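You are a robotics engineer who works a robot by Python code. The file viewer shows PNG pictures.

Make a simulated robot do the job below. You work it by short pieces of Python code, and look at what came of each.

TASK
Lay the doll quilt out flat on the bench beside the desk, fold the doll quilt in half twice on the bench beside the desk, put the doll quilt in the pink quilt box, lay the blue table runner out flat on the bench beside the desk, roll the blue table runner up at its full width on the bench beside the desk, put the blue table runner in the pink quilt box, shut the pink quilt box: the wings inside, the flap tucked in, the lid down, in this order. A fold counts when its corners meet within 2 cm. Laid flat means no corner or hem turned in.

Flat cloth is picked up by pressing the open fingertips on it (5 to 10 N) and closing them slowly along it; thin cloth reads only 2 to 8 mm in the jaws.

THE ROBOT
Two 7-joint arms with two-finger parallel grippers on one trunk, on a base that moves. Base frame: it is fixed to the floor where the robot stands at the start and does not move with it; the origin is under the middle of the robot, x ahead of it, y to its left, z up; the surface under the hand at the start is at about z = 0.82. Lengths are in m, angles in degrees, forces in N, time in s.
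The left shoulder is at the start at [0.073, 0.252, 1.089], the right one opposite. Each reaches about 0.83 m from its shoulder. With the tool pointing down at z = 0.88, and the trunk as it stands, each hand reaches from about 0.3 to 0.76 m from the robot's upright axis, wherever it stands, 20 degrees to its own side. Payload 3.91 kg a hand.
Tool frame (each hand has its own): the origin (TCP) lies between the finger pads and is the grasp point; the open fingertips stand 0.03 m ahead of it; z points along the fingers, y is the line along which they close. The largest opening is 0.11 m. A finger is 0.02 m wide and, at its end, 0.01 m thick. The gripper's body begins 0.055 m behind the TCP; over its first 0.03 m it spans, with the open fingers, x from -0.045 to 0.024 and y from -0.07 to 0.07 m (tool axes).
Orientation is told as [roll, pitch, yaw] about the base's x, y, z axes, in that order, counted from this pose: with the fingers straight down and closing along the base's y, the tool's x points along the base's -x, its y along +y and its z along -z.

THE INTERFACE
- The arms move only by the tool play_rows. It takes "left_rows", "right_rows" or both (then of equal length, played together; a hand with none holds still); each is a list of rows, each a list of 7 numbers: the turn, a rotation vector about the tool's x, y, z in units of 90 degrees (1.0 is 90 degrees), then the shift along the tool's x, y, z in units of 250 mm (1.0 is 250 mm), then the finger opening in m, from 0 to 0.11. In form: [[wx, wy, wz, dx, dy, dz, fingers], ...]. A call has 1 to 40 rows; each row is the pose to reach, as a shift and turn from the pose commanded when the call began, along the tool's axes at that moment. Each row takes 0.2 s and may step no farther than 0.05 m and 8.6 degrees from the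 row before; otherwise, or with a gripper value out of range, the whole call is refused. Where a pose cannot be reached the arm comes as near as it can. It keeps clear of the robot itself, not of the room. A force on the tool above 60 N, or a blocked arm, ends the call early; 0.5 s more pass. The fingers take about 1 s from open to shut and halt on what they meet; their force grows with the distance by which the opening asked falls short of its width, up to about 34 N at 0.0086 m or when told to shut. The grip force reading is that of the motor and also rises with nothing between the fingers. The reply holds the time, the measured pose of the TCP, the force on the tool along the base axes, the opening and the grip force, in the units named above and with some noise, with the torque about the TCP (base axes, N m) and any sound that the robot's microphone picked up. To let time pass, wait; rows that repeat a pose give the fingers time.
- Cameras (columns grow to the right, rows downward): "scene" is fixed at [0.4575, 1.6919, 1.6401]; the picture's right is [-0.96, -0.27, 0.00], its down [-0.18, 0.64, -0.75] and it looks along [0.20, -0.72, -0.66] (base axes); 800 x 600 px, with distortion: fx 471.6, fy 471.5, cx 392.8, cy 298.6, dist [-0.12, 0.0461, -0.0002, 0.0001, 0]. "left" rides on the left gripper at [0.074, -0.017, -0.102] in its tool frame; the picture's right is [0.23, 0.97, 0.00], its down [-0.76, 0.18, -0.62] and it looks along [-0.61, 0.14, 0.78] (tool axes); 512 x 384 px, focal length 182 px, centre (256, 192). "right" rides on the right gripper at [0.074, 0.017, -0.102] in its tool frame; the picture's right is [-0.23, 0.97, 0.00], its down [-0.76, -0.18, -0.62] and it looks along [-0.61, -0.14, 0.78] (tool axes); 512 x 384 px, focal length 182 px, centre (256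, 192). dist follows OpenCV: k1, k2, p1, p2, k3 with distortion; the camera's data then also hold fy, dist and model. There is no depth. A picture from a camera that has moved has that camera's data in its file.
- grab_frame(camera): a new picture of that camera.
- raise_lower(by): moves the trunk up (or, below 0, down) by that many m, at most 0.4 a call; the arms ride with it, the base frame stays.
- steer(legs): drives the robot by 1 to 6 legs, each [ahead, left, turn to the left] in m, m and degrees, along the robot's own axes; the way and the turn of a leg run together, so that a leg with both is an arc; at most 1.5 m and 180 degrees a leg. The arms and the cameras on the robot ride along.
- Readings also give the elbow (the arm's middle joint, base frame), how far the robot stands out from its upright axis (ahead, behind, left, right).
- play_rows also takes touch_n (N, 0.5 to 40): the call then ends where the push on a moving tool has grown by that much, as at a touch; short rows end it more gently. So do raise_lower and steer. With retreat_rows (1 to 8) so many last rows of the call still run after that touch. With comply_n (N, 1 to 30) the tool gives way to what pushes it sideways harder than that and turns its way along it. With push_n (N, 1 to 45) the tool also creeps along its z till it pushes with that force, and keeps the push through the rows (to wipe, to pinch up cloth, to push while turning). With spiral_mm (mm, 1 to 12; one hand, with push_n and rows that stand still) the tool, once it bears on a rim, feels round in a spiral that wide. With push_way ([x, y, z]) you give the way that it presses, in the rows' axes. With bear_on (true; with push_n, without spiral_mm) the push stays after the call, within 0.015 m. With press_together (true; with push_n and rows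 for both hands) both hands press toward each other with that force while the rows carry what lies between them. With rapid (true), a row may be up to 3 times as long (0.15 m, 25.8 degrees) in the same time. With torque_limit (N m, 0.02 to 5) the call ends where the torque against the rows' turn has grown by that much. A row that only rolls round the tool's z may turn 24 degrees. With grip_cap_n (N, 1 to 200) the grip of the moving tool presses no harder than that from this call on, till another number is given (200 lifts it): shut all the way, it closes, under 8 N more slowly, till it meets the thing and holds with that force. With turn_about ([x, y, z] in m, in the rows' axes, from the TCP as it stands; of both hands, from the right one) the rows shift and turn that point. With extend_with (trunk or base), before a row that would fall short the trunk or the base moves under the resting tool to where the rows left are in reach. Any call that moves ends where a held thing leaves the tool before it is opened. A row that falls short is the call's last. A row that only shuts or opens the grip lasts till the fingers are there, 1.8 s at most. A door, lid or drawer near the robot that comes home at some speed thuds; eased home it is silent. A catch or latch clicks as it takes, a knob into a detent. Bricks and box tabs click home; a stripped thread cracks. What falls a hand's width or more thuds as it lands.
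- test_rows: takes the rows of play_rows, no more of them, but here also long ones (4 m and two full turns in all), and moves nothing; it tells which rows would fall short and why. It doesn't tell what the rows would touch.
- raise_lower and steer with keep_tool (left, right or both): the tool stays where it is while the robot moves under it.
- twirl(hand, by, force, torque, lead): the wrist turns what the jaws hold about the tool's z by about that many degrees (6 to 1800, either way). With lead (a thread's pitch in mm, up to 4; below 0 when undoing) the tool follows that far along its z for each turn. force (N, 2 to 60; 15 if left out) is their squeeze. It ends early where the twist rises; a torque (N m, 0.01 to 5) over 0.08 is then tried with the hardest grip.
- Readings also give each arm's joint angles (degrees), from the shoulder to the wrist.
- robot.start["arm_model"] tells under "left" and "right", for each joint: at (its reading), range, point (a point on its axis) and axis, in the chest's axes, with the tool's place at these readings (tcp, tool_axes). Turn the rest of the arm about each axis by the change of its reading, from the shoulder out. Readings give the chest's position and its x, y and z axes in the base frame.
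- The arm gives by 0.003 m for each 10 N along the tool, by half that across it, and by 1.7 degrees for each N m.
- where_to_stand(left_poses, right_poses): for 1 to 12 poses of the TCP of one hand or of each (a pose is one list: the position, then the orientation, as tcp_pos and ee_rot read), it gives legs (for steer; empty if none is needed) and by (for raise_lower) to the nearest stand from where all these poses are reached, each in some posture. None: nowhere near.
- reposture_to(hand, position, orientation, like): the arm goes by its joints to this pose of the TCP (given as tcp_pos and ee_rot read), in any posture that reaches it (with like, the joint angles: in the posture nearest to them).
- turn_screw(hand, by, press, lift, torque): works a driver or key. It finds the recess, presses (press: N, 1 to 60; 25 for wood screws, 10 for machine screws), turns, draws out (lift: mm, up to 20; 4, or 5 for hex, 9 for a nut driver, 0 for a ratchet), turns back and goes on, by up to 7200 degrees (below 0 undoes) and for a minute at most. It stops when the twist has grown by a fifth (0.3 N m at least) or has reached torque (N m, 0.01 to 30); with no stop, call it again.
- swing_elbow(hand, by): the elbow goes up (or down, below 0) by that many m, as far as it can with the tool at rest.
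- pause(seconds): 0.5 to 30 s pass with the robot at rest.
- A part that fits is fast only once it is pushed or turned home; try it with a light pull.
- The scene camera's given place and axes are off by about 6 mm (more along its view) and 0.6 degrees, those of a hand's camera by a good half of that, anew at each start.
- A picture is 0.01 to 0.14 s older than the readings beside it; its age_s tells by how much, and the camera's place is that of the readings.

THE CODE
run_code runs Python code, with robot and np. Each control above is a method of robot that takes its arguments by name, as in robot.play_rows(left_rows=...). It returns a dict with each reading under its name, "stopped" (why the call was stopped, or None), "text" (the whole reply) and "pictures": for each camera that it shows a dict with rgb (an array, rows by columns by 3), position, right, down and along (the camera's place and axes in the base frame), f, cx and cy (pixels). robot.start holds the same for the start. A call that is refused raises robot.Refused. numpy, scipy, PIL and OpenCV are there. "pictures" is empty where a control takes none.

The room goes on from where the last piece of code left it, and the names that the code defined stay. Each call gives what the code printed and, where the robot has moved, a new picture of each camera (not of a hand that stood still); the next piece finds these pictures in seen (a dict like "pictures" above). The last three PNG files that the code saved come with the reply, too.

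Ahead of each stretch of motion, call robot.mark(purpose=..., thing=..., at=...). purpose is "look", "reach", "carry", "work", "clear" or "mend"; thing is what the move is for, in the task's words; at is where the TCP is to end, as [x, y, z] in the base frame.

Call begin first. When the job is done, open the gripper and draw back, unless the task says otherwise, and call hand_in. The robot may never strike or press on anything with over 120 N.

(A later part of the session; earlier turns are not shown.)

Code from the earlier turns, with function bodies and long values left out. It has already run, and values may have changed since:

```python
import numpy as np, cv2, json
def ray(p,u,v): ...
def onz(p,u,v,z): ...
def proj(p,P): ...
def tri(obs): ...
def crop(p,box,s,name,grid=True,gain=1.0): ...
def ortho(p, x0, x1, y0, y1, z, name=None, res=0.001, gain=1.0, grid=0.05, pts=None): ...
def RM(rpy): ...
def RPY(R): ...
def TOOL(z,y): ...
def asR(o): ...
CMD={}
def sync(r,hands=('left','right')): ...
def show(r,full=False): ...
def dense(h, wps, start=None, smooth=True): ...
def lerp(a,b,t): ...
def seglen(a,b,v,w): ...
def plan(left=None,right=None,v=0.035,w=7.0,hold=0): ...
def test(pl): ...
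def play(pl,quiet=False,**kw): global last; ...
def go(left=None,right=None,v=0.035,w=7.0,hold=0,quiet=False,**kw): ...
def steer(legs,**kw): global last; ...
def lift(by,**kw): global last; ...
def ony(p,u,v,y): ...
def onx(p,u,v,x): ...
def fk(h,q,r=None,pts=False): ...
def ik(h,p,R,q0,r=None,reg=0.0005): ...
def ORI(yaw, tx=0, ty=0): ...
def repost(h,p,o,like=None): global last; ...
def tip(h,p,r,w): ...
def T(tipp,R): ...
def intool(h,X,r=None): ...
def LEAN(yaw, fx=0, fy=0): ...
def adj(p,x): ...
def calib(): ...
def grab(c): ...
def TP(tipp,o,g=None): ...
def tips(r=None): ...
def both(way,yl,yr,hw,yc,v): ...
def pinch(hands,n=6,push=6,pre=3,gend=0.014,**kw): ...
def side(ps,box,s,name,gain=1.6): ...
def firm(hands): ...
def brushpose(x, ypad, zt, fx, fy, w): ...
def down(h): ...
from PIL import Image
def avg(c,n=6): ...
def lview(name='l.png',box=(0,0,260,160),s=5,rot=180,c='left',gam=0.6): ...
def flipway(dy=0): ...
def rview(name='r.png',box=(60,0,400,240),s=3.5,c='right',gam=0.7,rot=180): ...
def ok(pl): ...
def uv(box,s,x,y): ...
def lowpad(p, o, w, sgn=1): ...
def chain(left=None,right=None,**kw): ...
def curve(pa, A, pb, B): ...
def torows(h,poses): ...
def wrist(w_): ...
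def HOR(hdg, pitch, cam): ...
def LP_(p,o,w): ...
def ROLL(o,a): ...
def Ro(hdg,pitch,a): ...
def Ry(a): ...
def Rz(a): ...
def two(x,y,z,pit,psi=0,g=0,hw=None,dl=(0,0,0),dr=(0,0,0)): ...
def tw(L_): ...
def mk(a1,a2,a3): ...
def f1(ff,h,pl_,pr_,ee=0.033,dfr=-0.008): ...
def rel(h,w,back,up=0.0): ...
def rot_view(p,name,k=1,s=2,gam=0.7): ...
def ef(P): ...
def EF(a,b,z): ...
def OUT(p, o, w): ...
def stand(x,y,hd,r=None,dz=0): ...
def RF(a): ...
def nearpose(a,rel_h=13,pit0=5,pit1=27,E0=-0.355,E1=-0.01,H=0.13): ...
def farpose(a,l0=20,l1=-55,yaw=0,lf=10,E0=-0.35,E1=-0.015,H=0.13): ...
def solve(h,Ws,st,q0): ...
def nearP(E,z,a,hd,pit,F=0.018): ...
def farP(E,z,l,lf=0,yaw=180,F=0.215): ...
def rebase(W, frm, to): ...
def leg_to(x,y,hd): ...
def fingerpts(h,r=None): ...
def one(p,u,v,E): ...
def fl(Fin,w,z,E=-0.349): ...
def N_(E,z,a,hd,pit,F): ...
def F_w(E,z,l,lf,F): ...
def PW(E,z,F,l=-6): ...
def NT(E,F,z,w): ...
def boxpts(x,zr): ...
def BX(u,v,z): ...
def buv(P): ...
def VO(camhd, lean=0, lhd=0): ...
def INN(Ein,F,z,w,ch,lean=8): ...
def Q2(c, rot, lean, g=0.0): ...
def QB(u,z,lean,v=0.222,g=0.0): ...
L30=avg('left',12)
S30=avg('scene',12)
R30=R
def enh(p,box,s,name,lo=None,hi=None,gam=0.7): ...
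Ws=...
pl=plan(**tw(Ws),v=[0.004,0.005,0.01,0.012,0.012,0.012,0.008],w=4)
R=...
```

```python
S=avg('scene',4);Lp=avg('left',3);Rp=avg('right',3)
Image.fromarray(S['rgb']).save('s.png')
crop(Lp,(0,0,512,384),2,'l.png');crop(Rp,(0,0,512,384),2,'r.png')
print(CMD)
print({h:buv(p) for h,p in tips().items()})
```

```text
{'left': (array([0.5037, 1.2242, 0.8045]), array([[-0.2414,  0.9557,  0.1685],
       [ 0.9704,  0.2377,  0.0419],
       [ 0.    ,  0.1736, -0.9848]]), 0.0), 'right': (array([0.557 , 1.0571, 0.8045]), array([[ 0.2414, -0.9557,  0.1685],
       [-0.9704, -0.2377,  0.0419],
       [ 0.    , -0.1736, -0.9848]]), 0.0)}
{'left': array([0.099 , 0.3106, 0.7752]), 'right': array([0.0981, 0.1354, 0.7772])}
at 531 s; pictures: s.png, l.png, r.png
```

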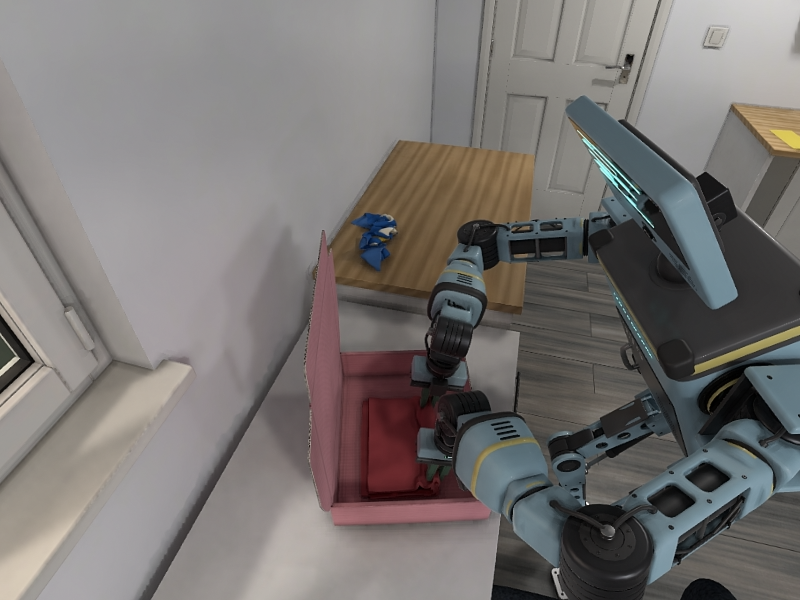

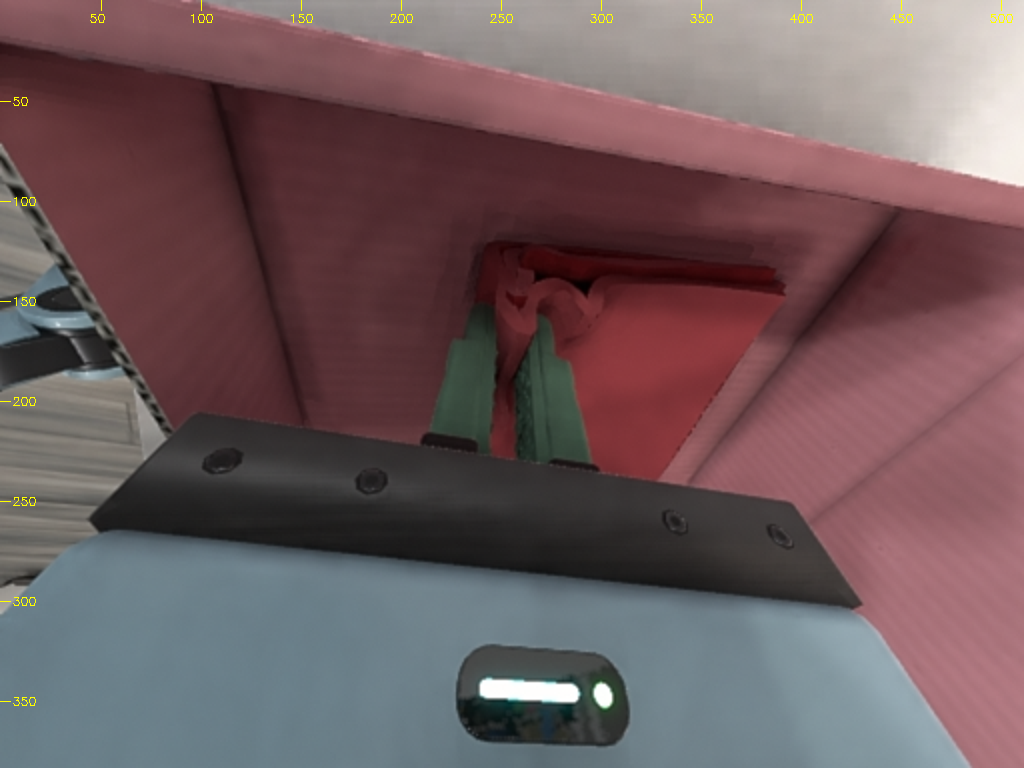

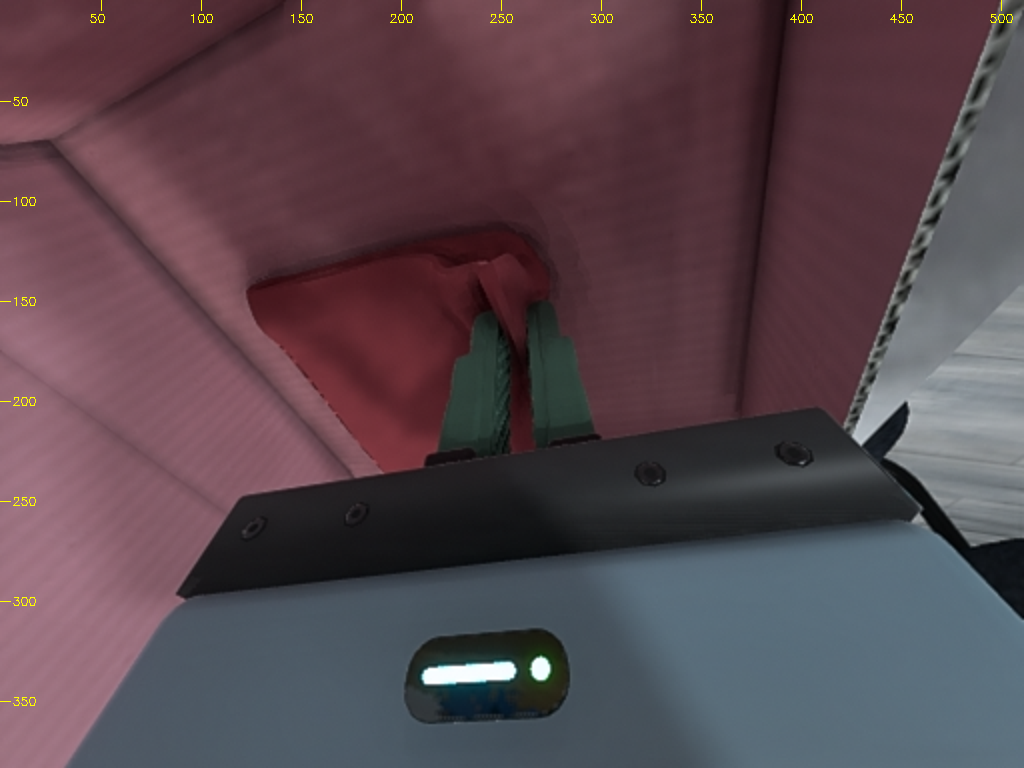

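```python
robot.mark(purpose='clear',thing='doll quilt',at=[float(x) for x in BX(0.07,0.222,0.90)])
W=[QB(0.097,0.769,10),QB(0.090,0.768,10,g=0.022),QB(0.084,0.769,10,g=0.034),QB(0.080,0.80,10,g=0.038),QB(0.07,0.87,10,g=0.04)]
pl=plan(**tw(W),v=[0.006,0.004,0.004,0.012,0.03])
print(len(pl['left']))
if ok(pl): r=play(pl)
S=avg('scene',4);Lp=avg('left',3);Rp=avg('right',3)
enh(S,(330,370,470,520),6,'s.png')
enh(Lp,(150,60,450,300),3,'l.png');enh(Rp,(70,60,370,300),3,'r.png')
```

```text
12
every row is in reach
t 534.7 stopped: None
  left [0.4748, 1.2147, 0.8992] [9.9, 0.1, -76.1] F [-0.4, -0.8, -0.4] w 0.0401 gf 0.1 q [130.1, 33.7, -100.3, 111.9, 85.5, -79.7, -15.2]
  right [0.5268, 1.0479, 0.8999] [-9.9, 0.0, 103.8] F [-0.5, 0.1, -0.2] w 0.04 gf 0.1 q [113.9, 22.6, -81.2, 105.9, 75.4, -96.8, -4.9]
  | left joints allow a turn about the tool's z of: [150.0, -190.0]
  | right joints allow a turn about the tool's z of: [180.0, -170.0]
  | stops so far: 1
at 535 s; pictures: scene, right, left, s.png, l.png, r.png
```

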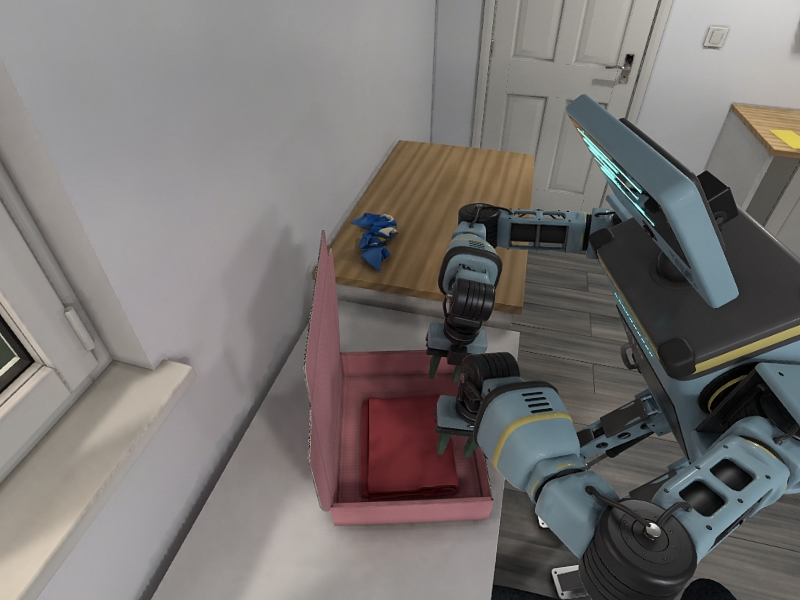

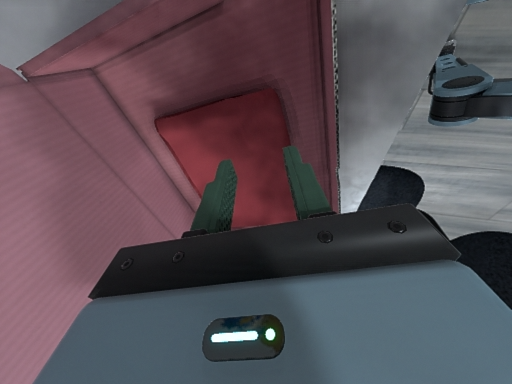

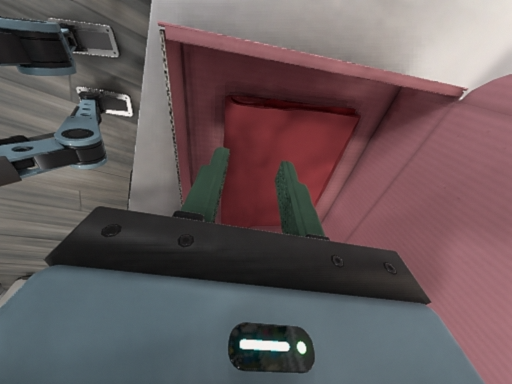

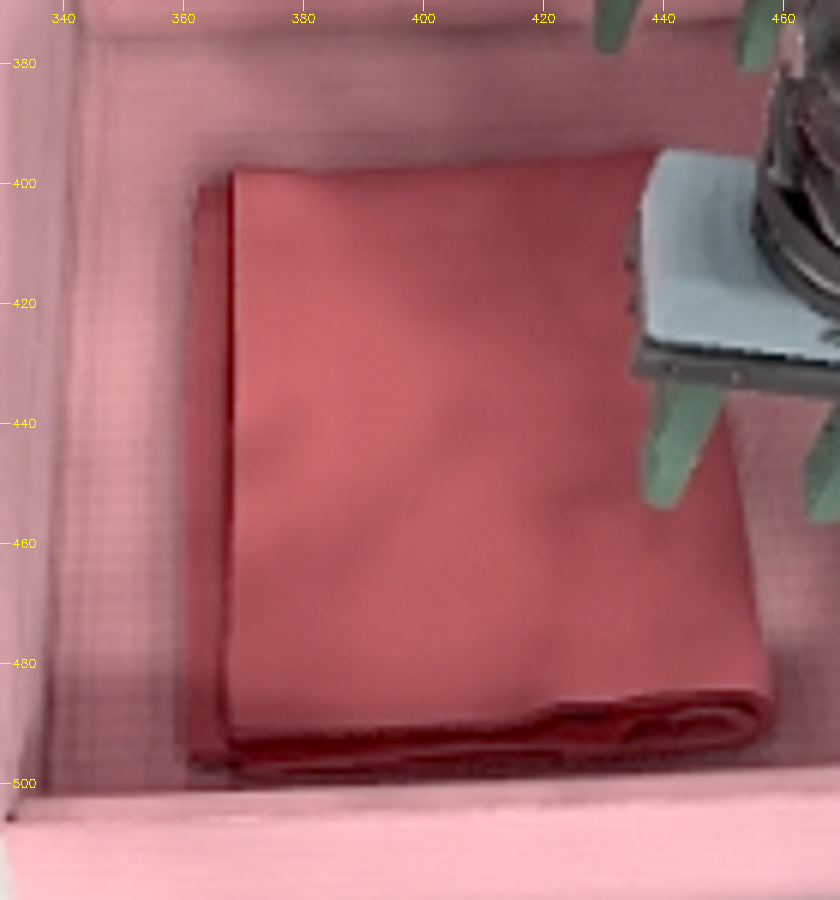

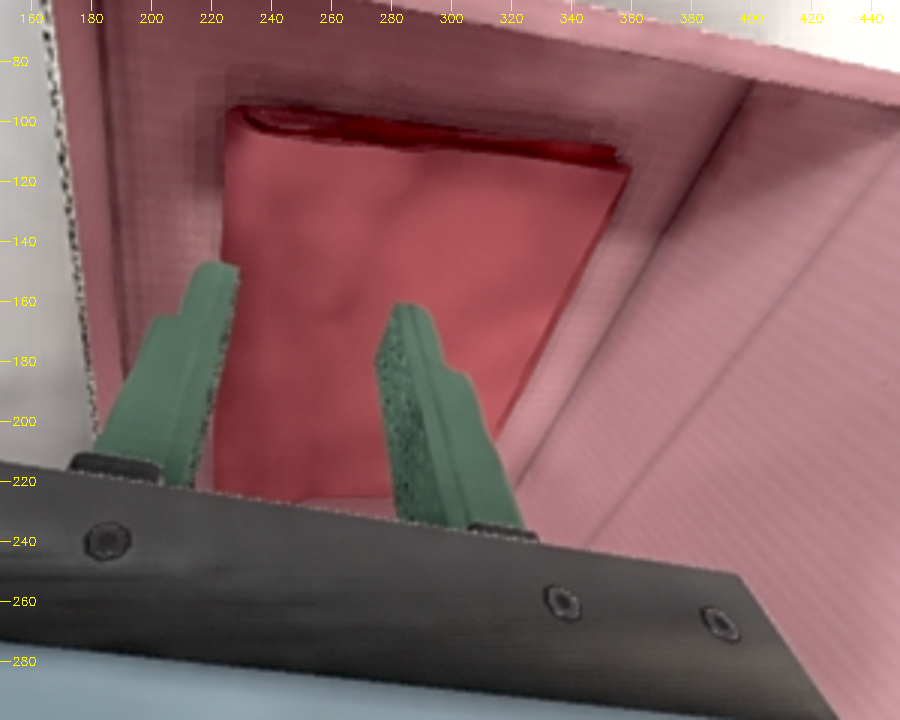

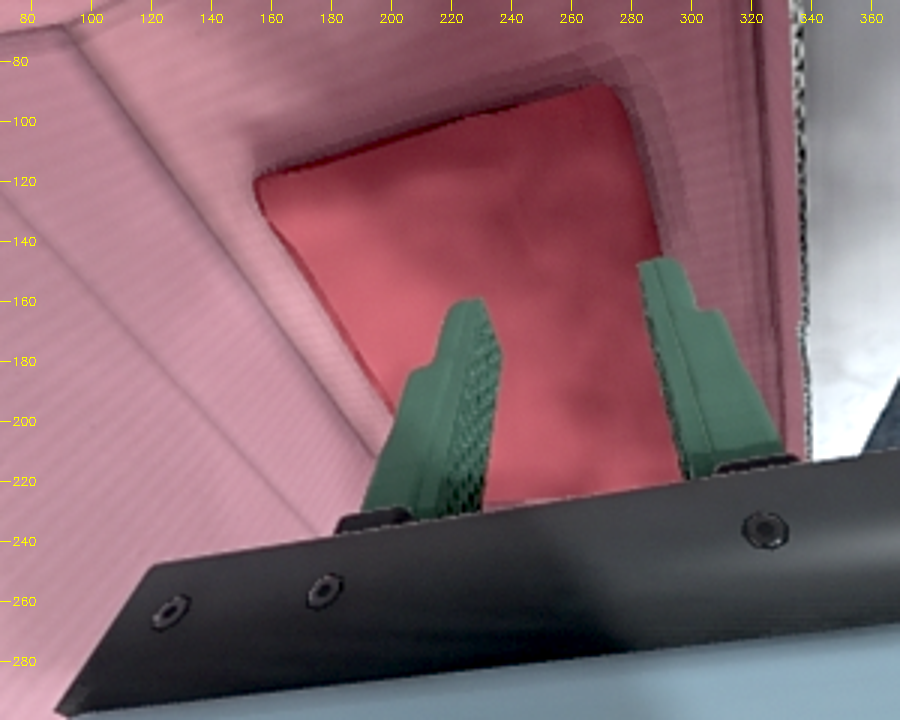

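```python
S=avg('scene',10);Lp=avg('left',8);Rp=avg('right',8)
enh(S,(350,475,400,510),18,'s.png',gam=0.6)
enh(Lp,(325,95,375,135),18,'l.png',gam=0.6);enh(Rp,(140,100,190,150),16,'r.png',gam=0.6)
for nm,(u,v),z in [('I',(368.3,492),0.757),('S',(361,496.5),0.747),('K',(368,498),0.752),('far top',(368.3,397.5),0.757),('far bot',(362.5,400),0.747),('front-left',(458,488),0.755),('front-right',(443,394),0.755)]:
    print(nm,buv(onz(S,u,v,z)))
for nm,(u,v),z in [('I',(359,116),0.757),('K',(355,108),0.752),('fl',(225,98),0.755)]:
    print(nm,buv(onz(Lp,u,v,z)))
for nm,(u,v),z in [('far',(155,120),0.755),('fr',(274,90),0.755)]:
    print(nm,buv(onz(Rp,u,v,z)))
```

```text
I [0.2293 0.322  0.757 ]
S [0.2442 0.3261 0.747 ]
K [0.2301 0.3321 0.752 ]
far top [0.229 0.09  0.757]
far bot [0.2429 0.0891 0.747 ]
front-left [0.0513 0.3205 0.755 ]
front-right [0.0548 0.086  0.755 ]
I [0.2363 0.3319 0.757 ]
K [0.2279 0.3404 0.752 ]
fl [0.0467 0.3308 0.755 ]
far [0.2366 0.0988 0.755 ]
fr [0.0583 0.1064 0.755 ]
at 535 s; pictures: s.png, l.png, r.png
```

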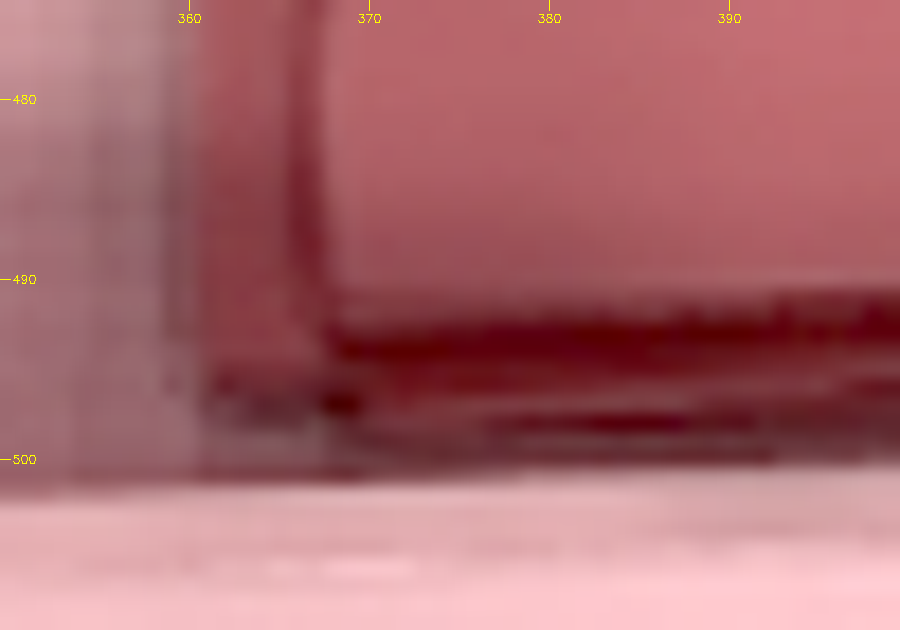

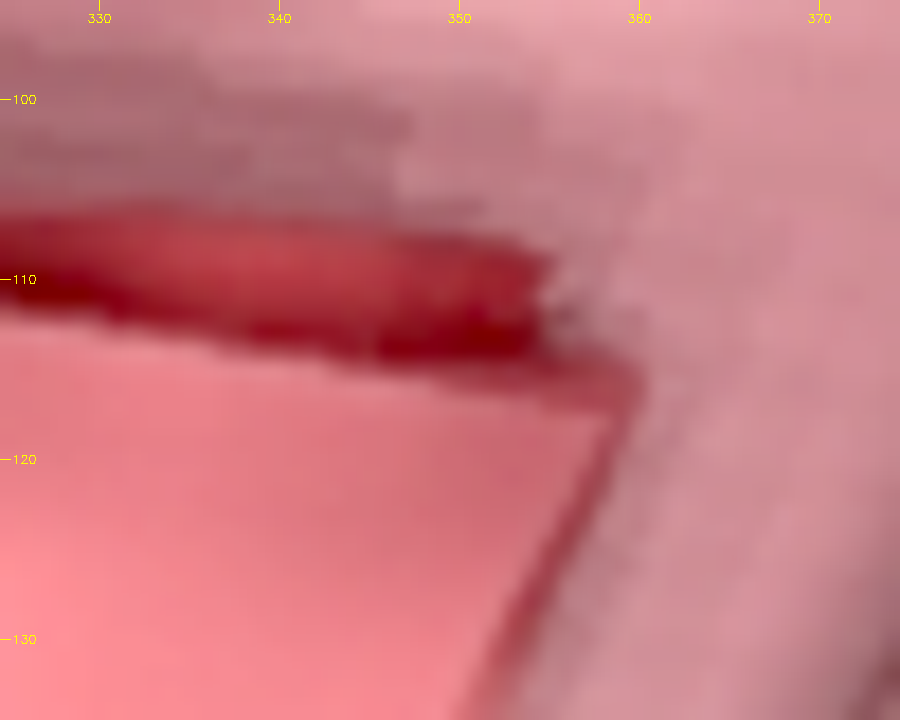

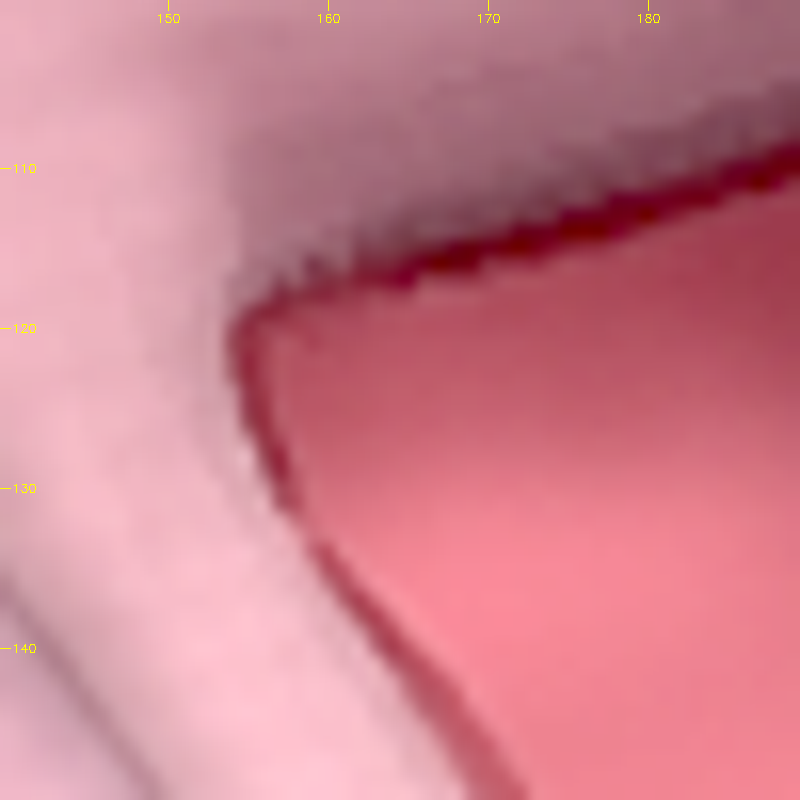

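```python
C={}
for nm,a,b in [('I',(368,492.3),(358.5,117.3)),('S',(361,495.3),(360.3,115.5)),('K',(367.8,498.0),(355.3,109))]:
    X,e=tri([(S,*a),(Lp,*b)]);C[nm]=X;print(nm,buv(X),e)
for a in 'ISK':
    for b in 'ISK':
        if a<b: print(a,b,np.round(np.linalg.norm(C[a]-C[b]),4),np.round(np.linalg.norm((C[a]-C[b])[:2]),4))
X1,e=tri([(S,368.2,397.5),(Rp,156,121)]);print(buv(X1),e)
X2,e=tri([(S,362.5,400),(Rp,154,120)]);print(buv(X2),e,np.linalg.norm(X1-X2))
print(buv(S['position']),buv(Lp['position']),buv(Rp['position']))
crop(S,(340,200,420,280),10,'run.png',gain=1.4)
```

```text
I [0.2288 0.3305 0.768 ] [0.0023, 0.0023]
S [0.243  0.3294 0.7531] [0.0026, 0.0026]
K [0.2293 0.3366 0.7544] [0.0032, 0.0032]
I S 0.0206 0.0143
I K 0.0149 0.0061
K S 0.0155 0.0155
[0.2279 0.0981 0.766 ] [0.0014, 0.0014]
[0.2409 0.0972 0.7548] [0.0024, 0.0024] 0.017178663873948653
[0.1924 0.7607 1.6418] [0.0336 0.3866 0.9963] [0.0254 0.0645 0.998 ]
at 535 s; pictures: run.png
```

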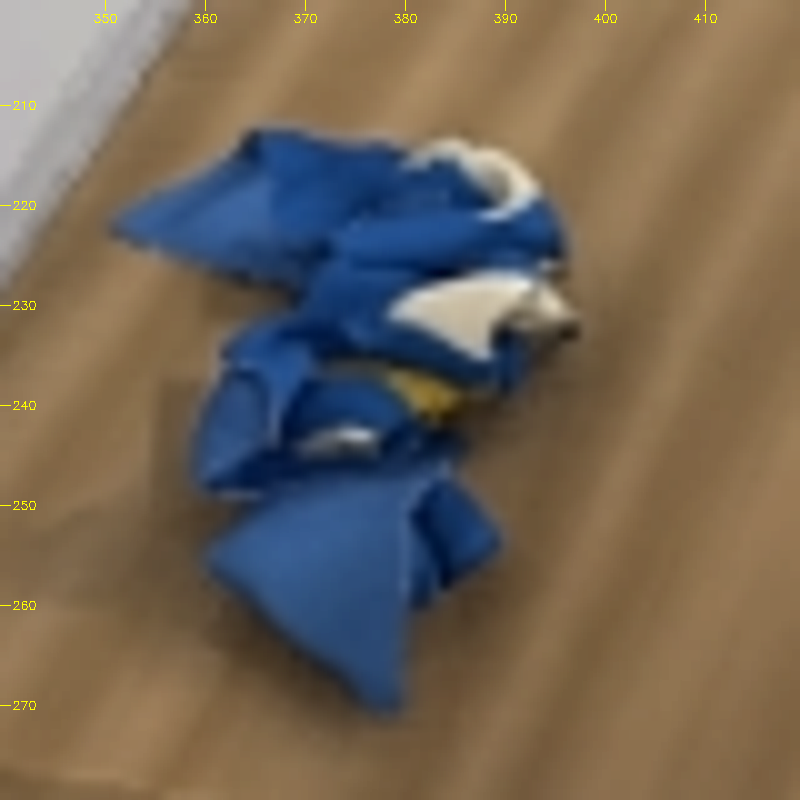

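```python
for px in [(350.5,222),(379,271),(360,255),(389.5,253),(359,248),(397,232),(365,213)]:
    print(px,np.round(onz(S,*px,0.826),3))
SQ=S
robot.mark(purpose='reach',thing='blue table runner',at=[0.59,0.55,0.90])
lg=leg_to(0.09,0.44,0);print(lg)
r=steer([lg])
S=avg('scene',4);Lp=avg('left',3);Rp=avg('right',3)
crop(Lp,(0,0,512,384),2,'l.png');crop(Rp,(0,0,512,384),2,'r.png')
```

```text
(350.5, 222) [0.95  0.45  0.826]
(379, 271) [0.785 0.676 0.826]
(360, 255) [0.861 0.617 0.826]
(389.5, 253) [0.78  0.584 0.826]
(359, 248) [0.876 0.583 0.826]
(397, 232) [0.788 0.468 0.826]
(365, 213) [0.922 0.383 0.826]
[-0.029791708561807864, -0.516680647599641, -17.8]
t 540.0 stopped: None
  left [0.5837, 0.5573, 0.8999] [10.0, 0.0, -93.9] F [-0.4, 0.0, -0.1] w 0.0401 gf 0.0 q [130.1, 33.7, -100.3, 111.8, 85.5, -79.7, -15.2]
  right [0.583, 0.3803, 0.9001] [-9.9, 0.0, 86.0] F [0.6, -0.2, -0.4] w 0.04 gf 0.0 q [113.9, 22.6, -81.2, 105.9, 75.4, -96.8, -4.9]
  | stops so far: 1
[0.089, 0.4384, 0.1] [0.541, 0.307, 0.478, 0.414]
at 540 s; pictures: scene, right, left, l.png, r.png
```

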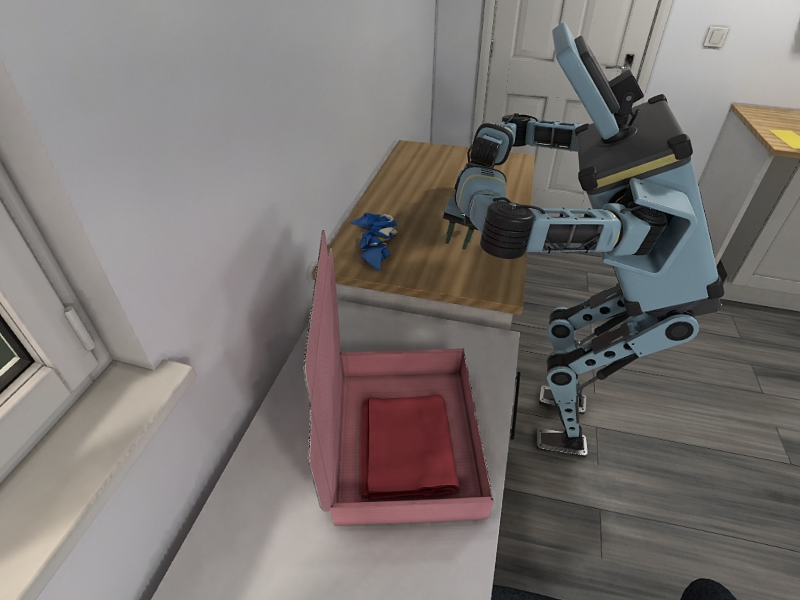

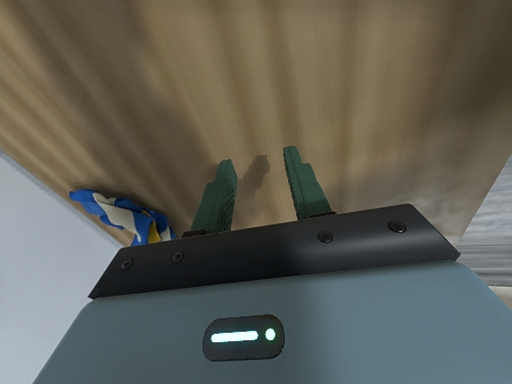

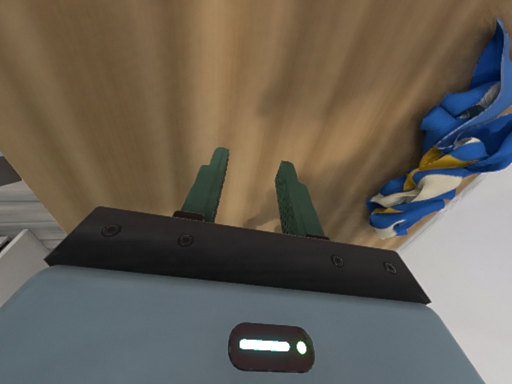

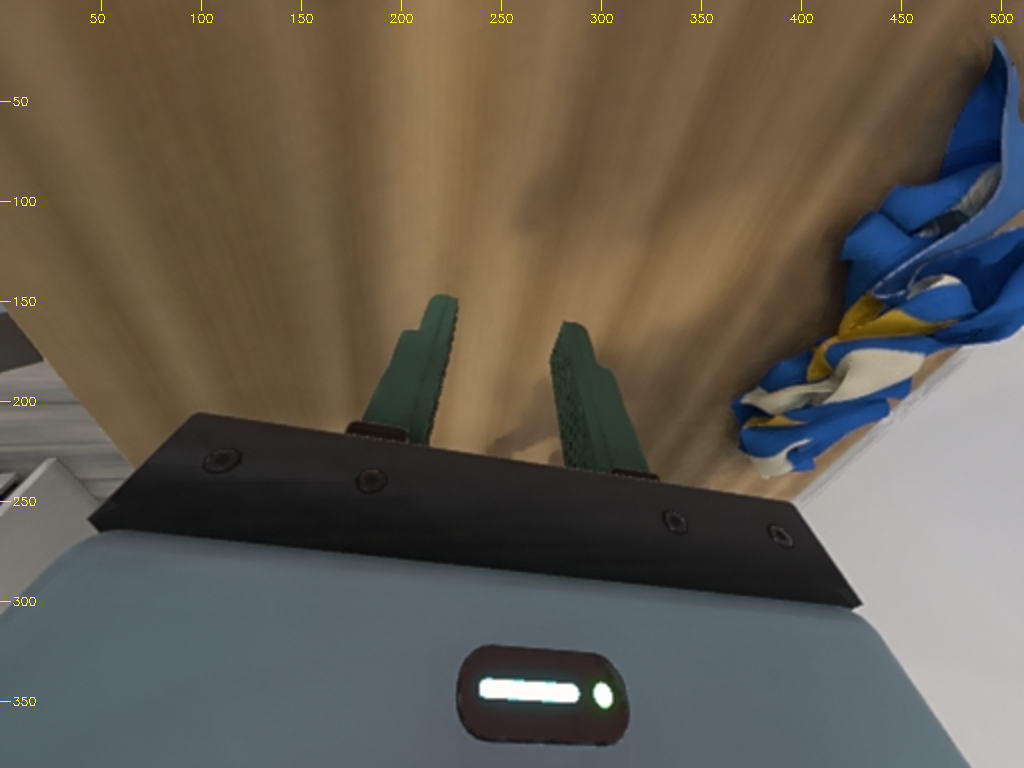

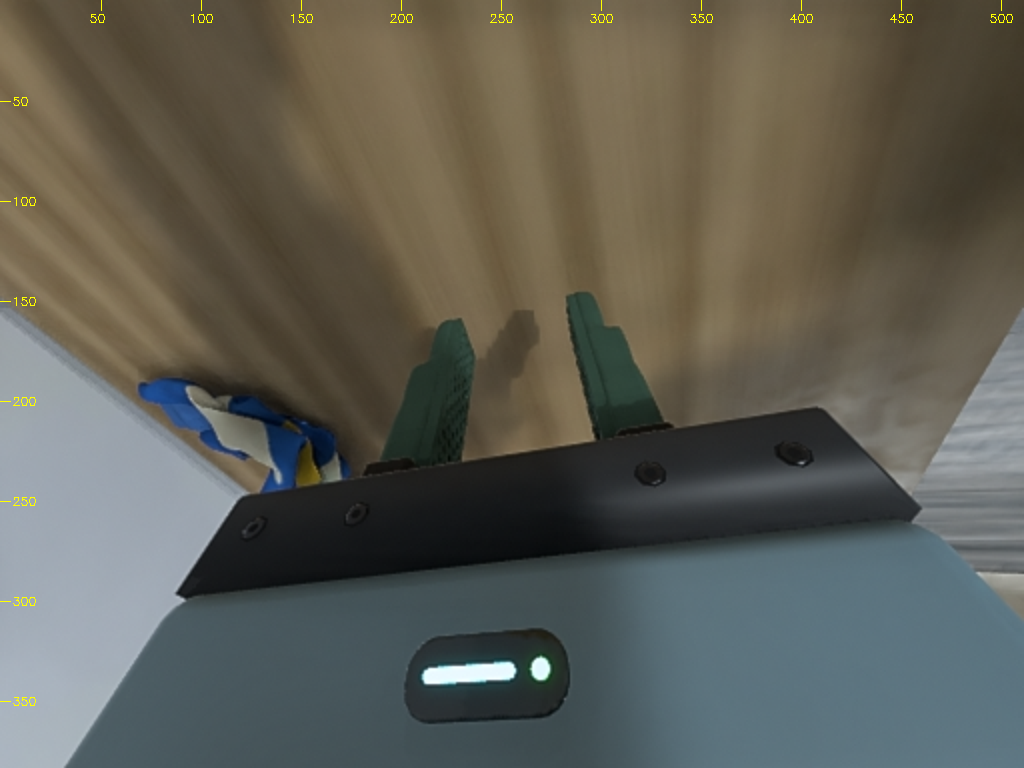

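```python
Lp0,Rp0,S0=avg('left',6),avg('right',6),avg('scene',8)
robot.mark(purpose='reach',thing='blue table runner',at=[0.72,0.62,0.95])
pl=plan(left=[TP([0.74,0.63,0.93],LEAN(-15,22,0),0.05)],right=[TP([0.74,0.38,0.93],LEAN(15,22,0),0.05)])
if ok(pl): r=play(pl)
S=avg('scene',4);Lp=avg('left',6);Rp=avg('right',6)
crop(Lp,(140,40,440,260),4,'l.png',gain=1.3);crop(Rp,(80,40,380,260),4,'r.png',gain=1.3)
```

```text
every row is in reach
t 543.2 stopped: None
  left [0.7298, 0.6285, 0.9577] [6.0, -21.2, -16.0] F [-0.4, -0.2, -0.2] w 0.05 gf 0.0 q [130.4, 35.0, -95.4, 88.4, 79.8, -77.5, 40.2]
  right [0.7297, 0.38, 0.9574] [-6.0, -21.0, 16.2] F [0.7, 0.1, -0.6] w 0.05 gf 0.1 q [115.7, 14.5, -72.9, 78.6, 62.3, -93.6, 44.1]
  | left joints allow a turn about the tool's z of: [210.0, -130.0]
  | right joints allow a turn about the tool's z of: [150.0, -220.0]
  | stops so far: 1
at 543 s; pictures: scene, right, left, l.png, r.png
```

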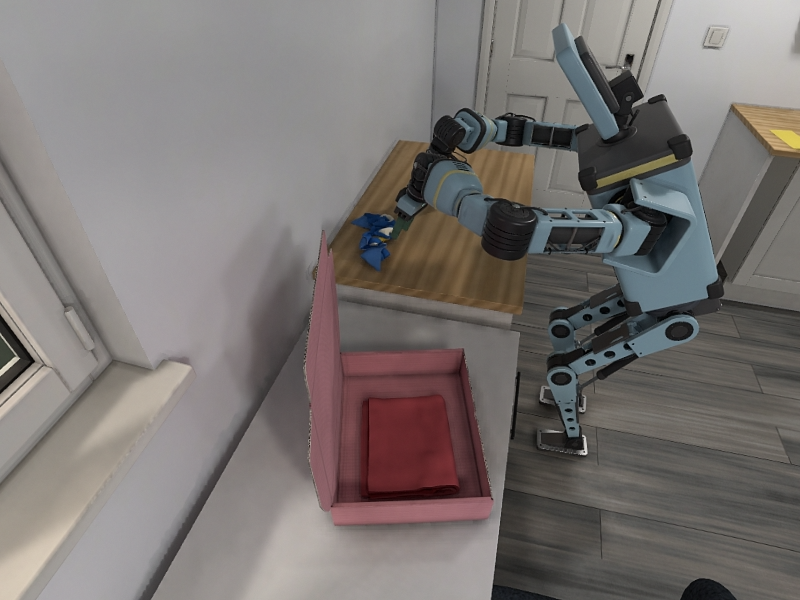

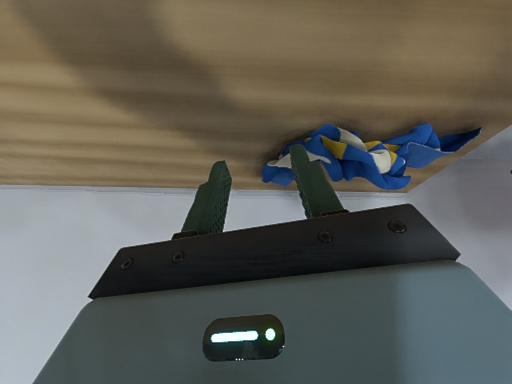

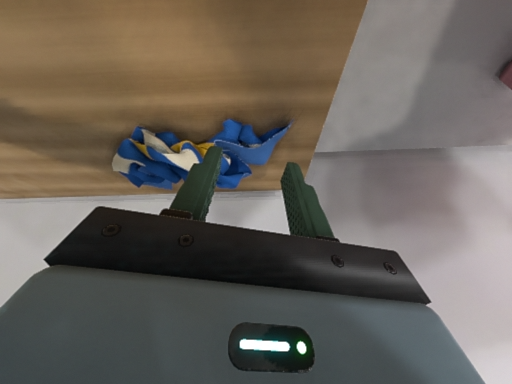

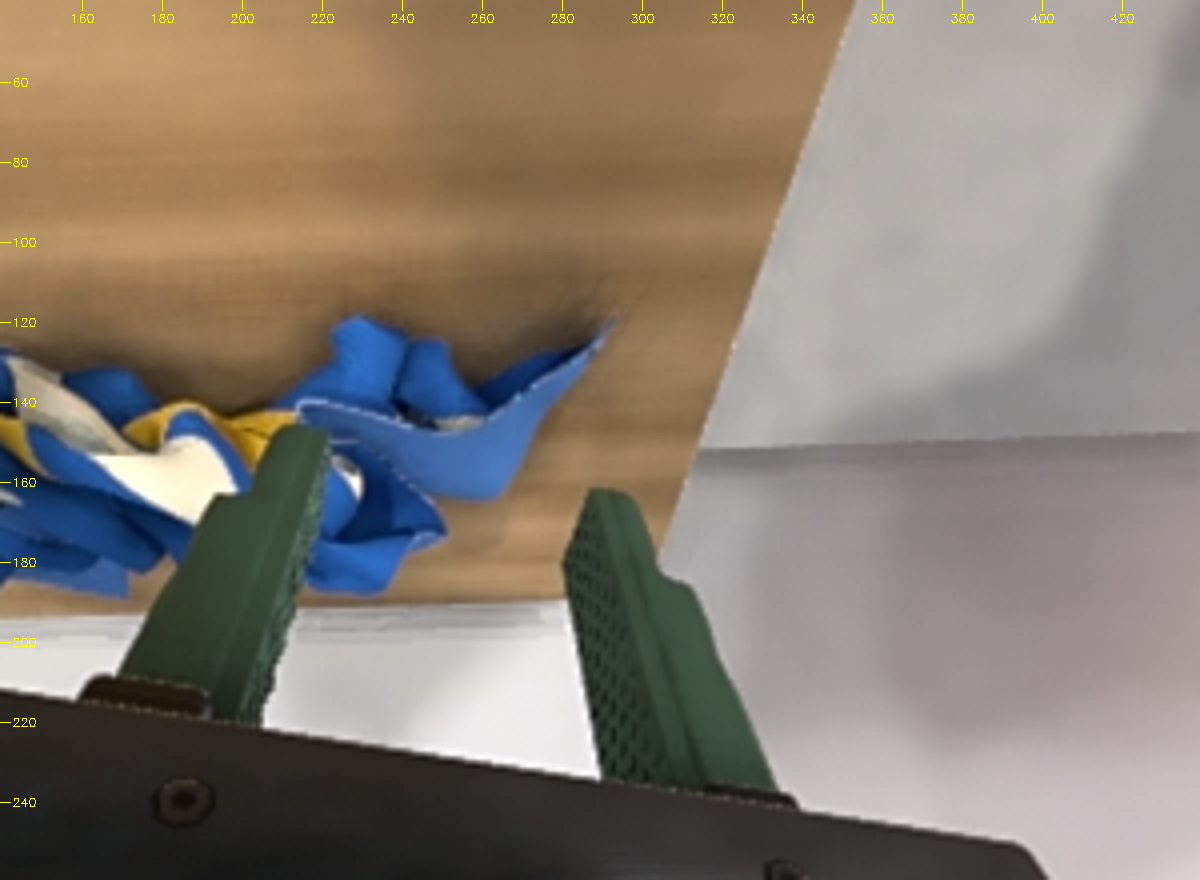

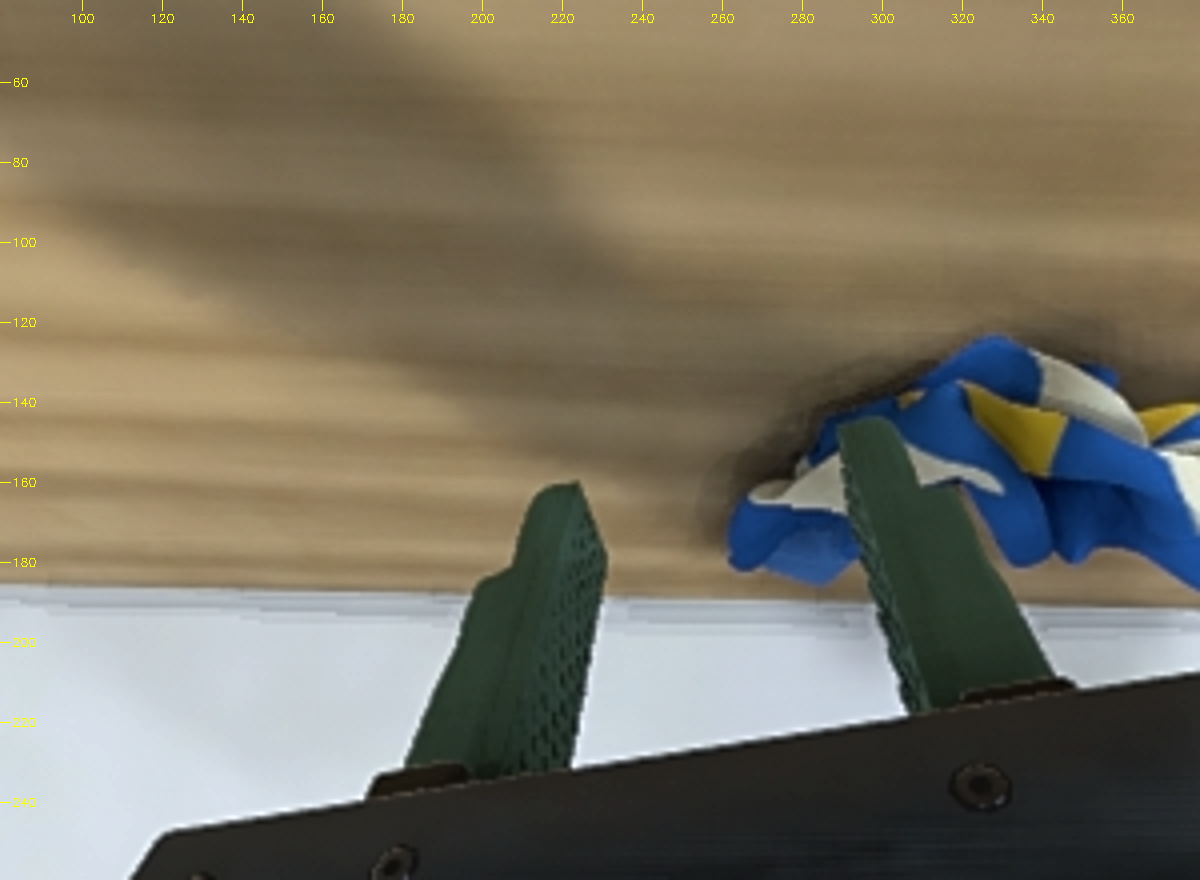

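```python
S=avg('scene',8)
X,e=tri([(S,379,271),(Lp,293,118.5),(Rp,481,128),(Lp0,498,19)]);print('corner',X,e)
X,e=tri([(Lp,293,118.5),(Rp,481,128),(Lp0,498,19)]);print('corner',X,e)
X,e=tri([(S,360,255),(Lp,263,164)]);print('B',X,e)
X,e=tri([(S,383,246),(Lp,215,141),(Lp0,440,148)]);print('hem bend',X,e)
enh(Rp,(370,100,500,200),8,'r.png');enh(Lp,(200,100,310,200),9,'l.png');enh(Lp0,(400,0,512,180),6,'l0.png')
```

```text
corner [0.7808 0.6788 0.8272] [0.0032, 0.0023, 0.0025, 0.0008]
corner [0.7776 0.6775 0.8291] [0.0012, 0.0007, 0.0016]
B [0.8529 0.6381 0.8416] [0.0009, 0.0009]
hem bend [0.8018 0.575  0.8434] [0.002, 0.0035, 0.0041]
at 543 s; pictures: r.png, l.png, l0.png
```

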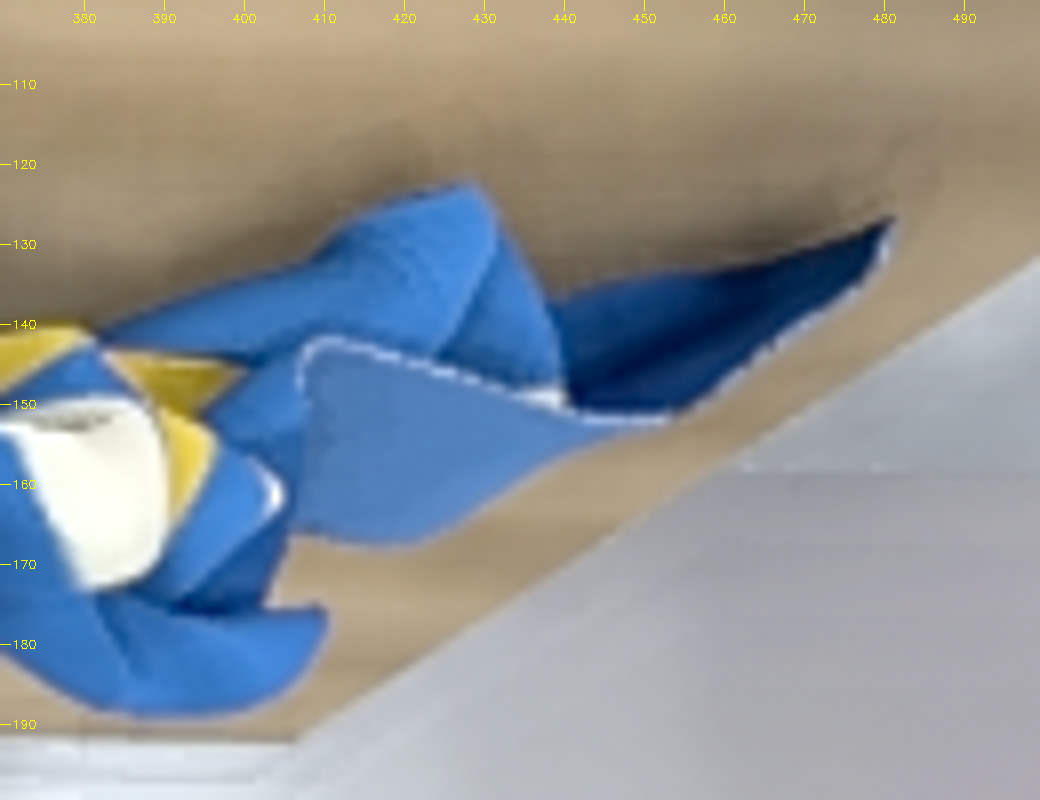

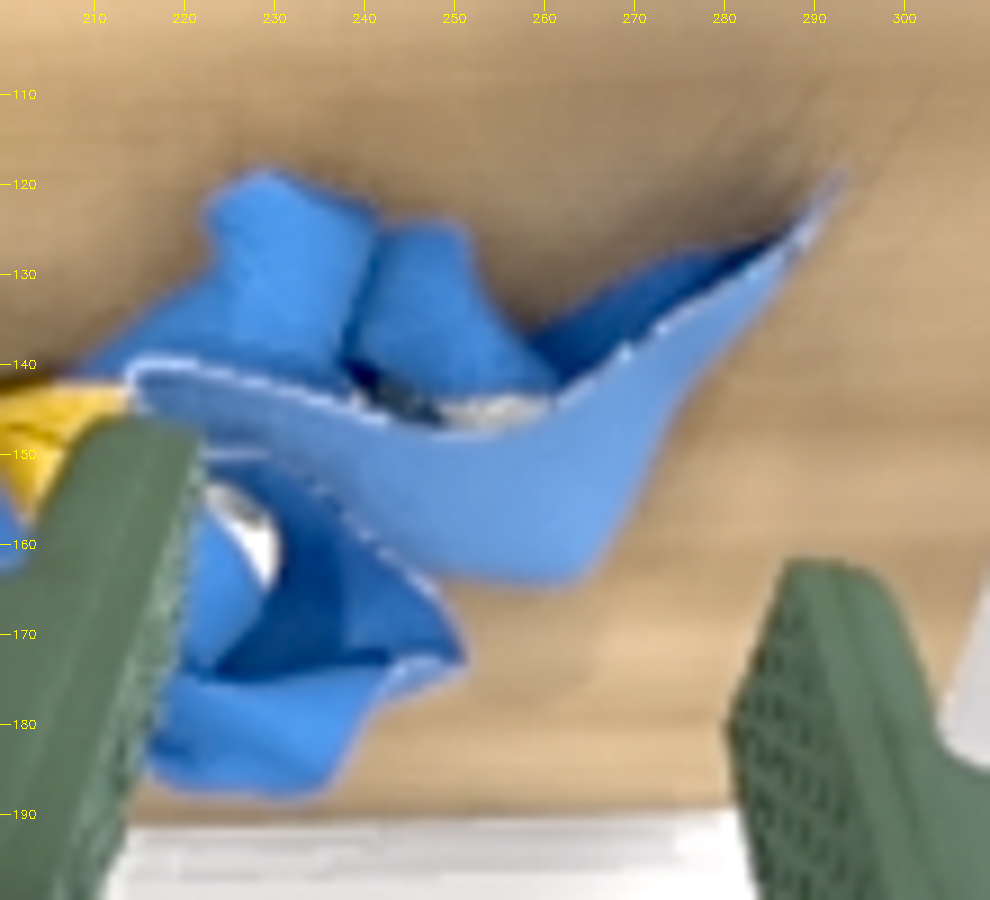

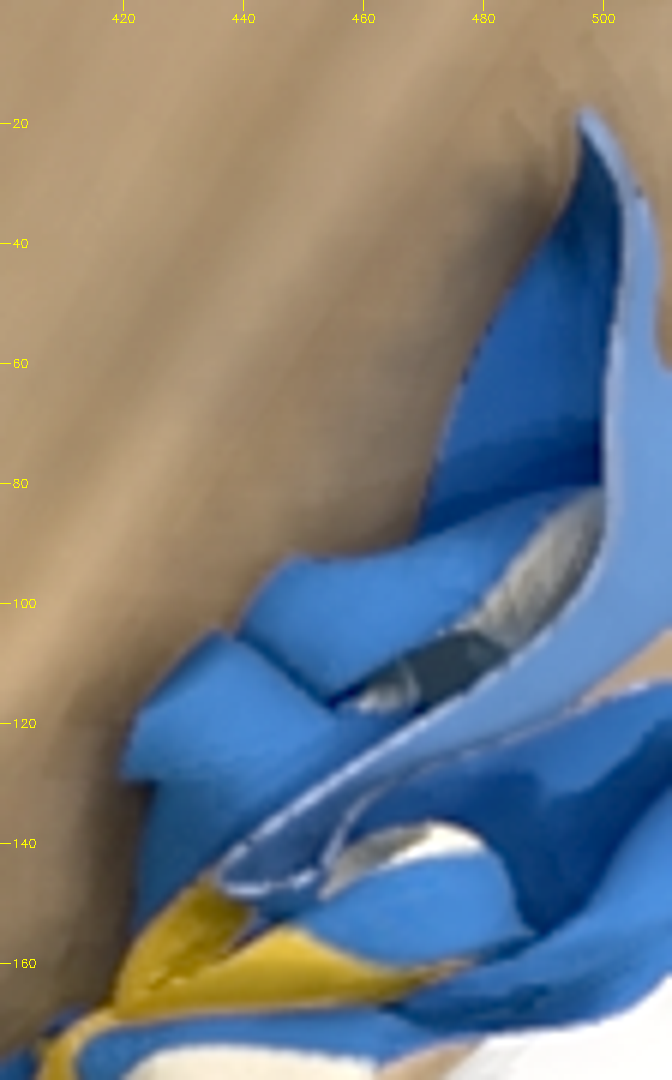

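```python
top=curve(Lp,[(288,126),(280,131),(270,138),(260,145),(248,148),(232,143)],Rp,[(481,127),(478,135),(470,140),(460,146),(453,151),(441,151),(425,146),(410,142)])
print()
for p in [(284,126),(274,128),(266,132),(259,136)]: print(p,np.round(onz(Lp,*p,0.823),4))
for p in [(470,130),(460,133),(448,134),(439,137)]: print(p,np.round(onz(Rp,*p,0.823),4))
for p in [(375,270),(370,265),(365,260)]: print(p,np.round(onz(S,*p,0.826),4))
for p in [(285,131),(276,143),(270,153)]: print(p,np.round(onz(Lp,*p,0.832),4))
```

```text
(288, 126) (array([0.78  , 0.6693, 0.8394]), [0.0, 0.0]) 21
(280, 131) (array([0.7821, 0.6589, 0.8454]), [0.0001, 0.0001]) 37
(270, 138) (array([0.7868, 0.6463, 0.8523]), [0.0, 0.0]) 58
(260, 145) (array([0.7964, 0.6337, 0.8537]), [0.0003, 0.0003]) 93
(248, 148) (array([0.7839, 0.6189, 0.8678]), [0.0019, 0.0019]) 87
(232, 143) (array([0.7654, 0.6031, 0.88  ]), [0.0, 0.0]) 72

(284, 126) [0.794  0.6673 0.823 ]
(274, 128) [0.7968 0.6538 0.823 ]
(266, 132) [0.8034 0.6429 0.823 ]
(259, 136) [0.8104 0.633  0.823 ]
(470, 130) [0.7857 0.6748 0.823 ]
(460, 133) [0.7914 0.6666 0.823 ]
(448, 134) [0.7939 0.6517 0.823 ]
(439, 137) [0.7999 0.6442 0.823 ]
(375, 270) [0.7971 0.6746 0.826 ]
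(370, 265) [0.818  0.6558 0.826 ]
(365, 260) [0.8394 0.6364 0.826 ]
(285, 131) [0.7946 0.6678 0.832 ]
(276, 143) [0.8163 0.6573 0.832 ]
(270, 153) [0.8372 0.6495 0.832 ]
at 543 s; pictures: none, as the robot has not moved
```

```python
robot.mark(purpose='reach',thing='blue table runner',at=[0.79,0.665,0.855])
oL=VO(120,20,-60)
pl=plan(left=[TP([0.788,0.665,0.875],oL,0.062),TP([0.796,0.655,0.8268],oL,0.062)],v=[0.03,0.015])
if ok(pl): r=play(pl)
Lp=avg('left',4);Rp=avg('right',4)
enh(Lp,(170,80,350,230),6,'l.png');enh(Rp,(370,80,512,200),7,'r.png')
```

```text
every row is in reach
t 546.4 stopped: None
  left [0.7919, 0.6639, 0.8551] [-0.1, -19.9, -60.1] F [0.0, 0.6, -0.1] w 0.0616 gf 0.2 q [115.2, 28.5, -87.9, 53.5, 98.3, -70.6, -37.3]
  right [0.7296, 0.3799, 0.9574] [-6.0, -21.0, 16.2] F [0.7, -0.3, 0.1] w 0.05 gf 0.0 q [115.6, 14.5, -72.9, 78.6, 62.3, -93.5, 44.0]
  | left joints allow a turn about the tool's z of: [130.0, -210.0]
  | stops so far: 1
at 546 s; pictures: scene, left, l.png, r.png
```

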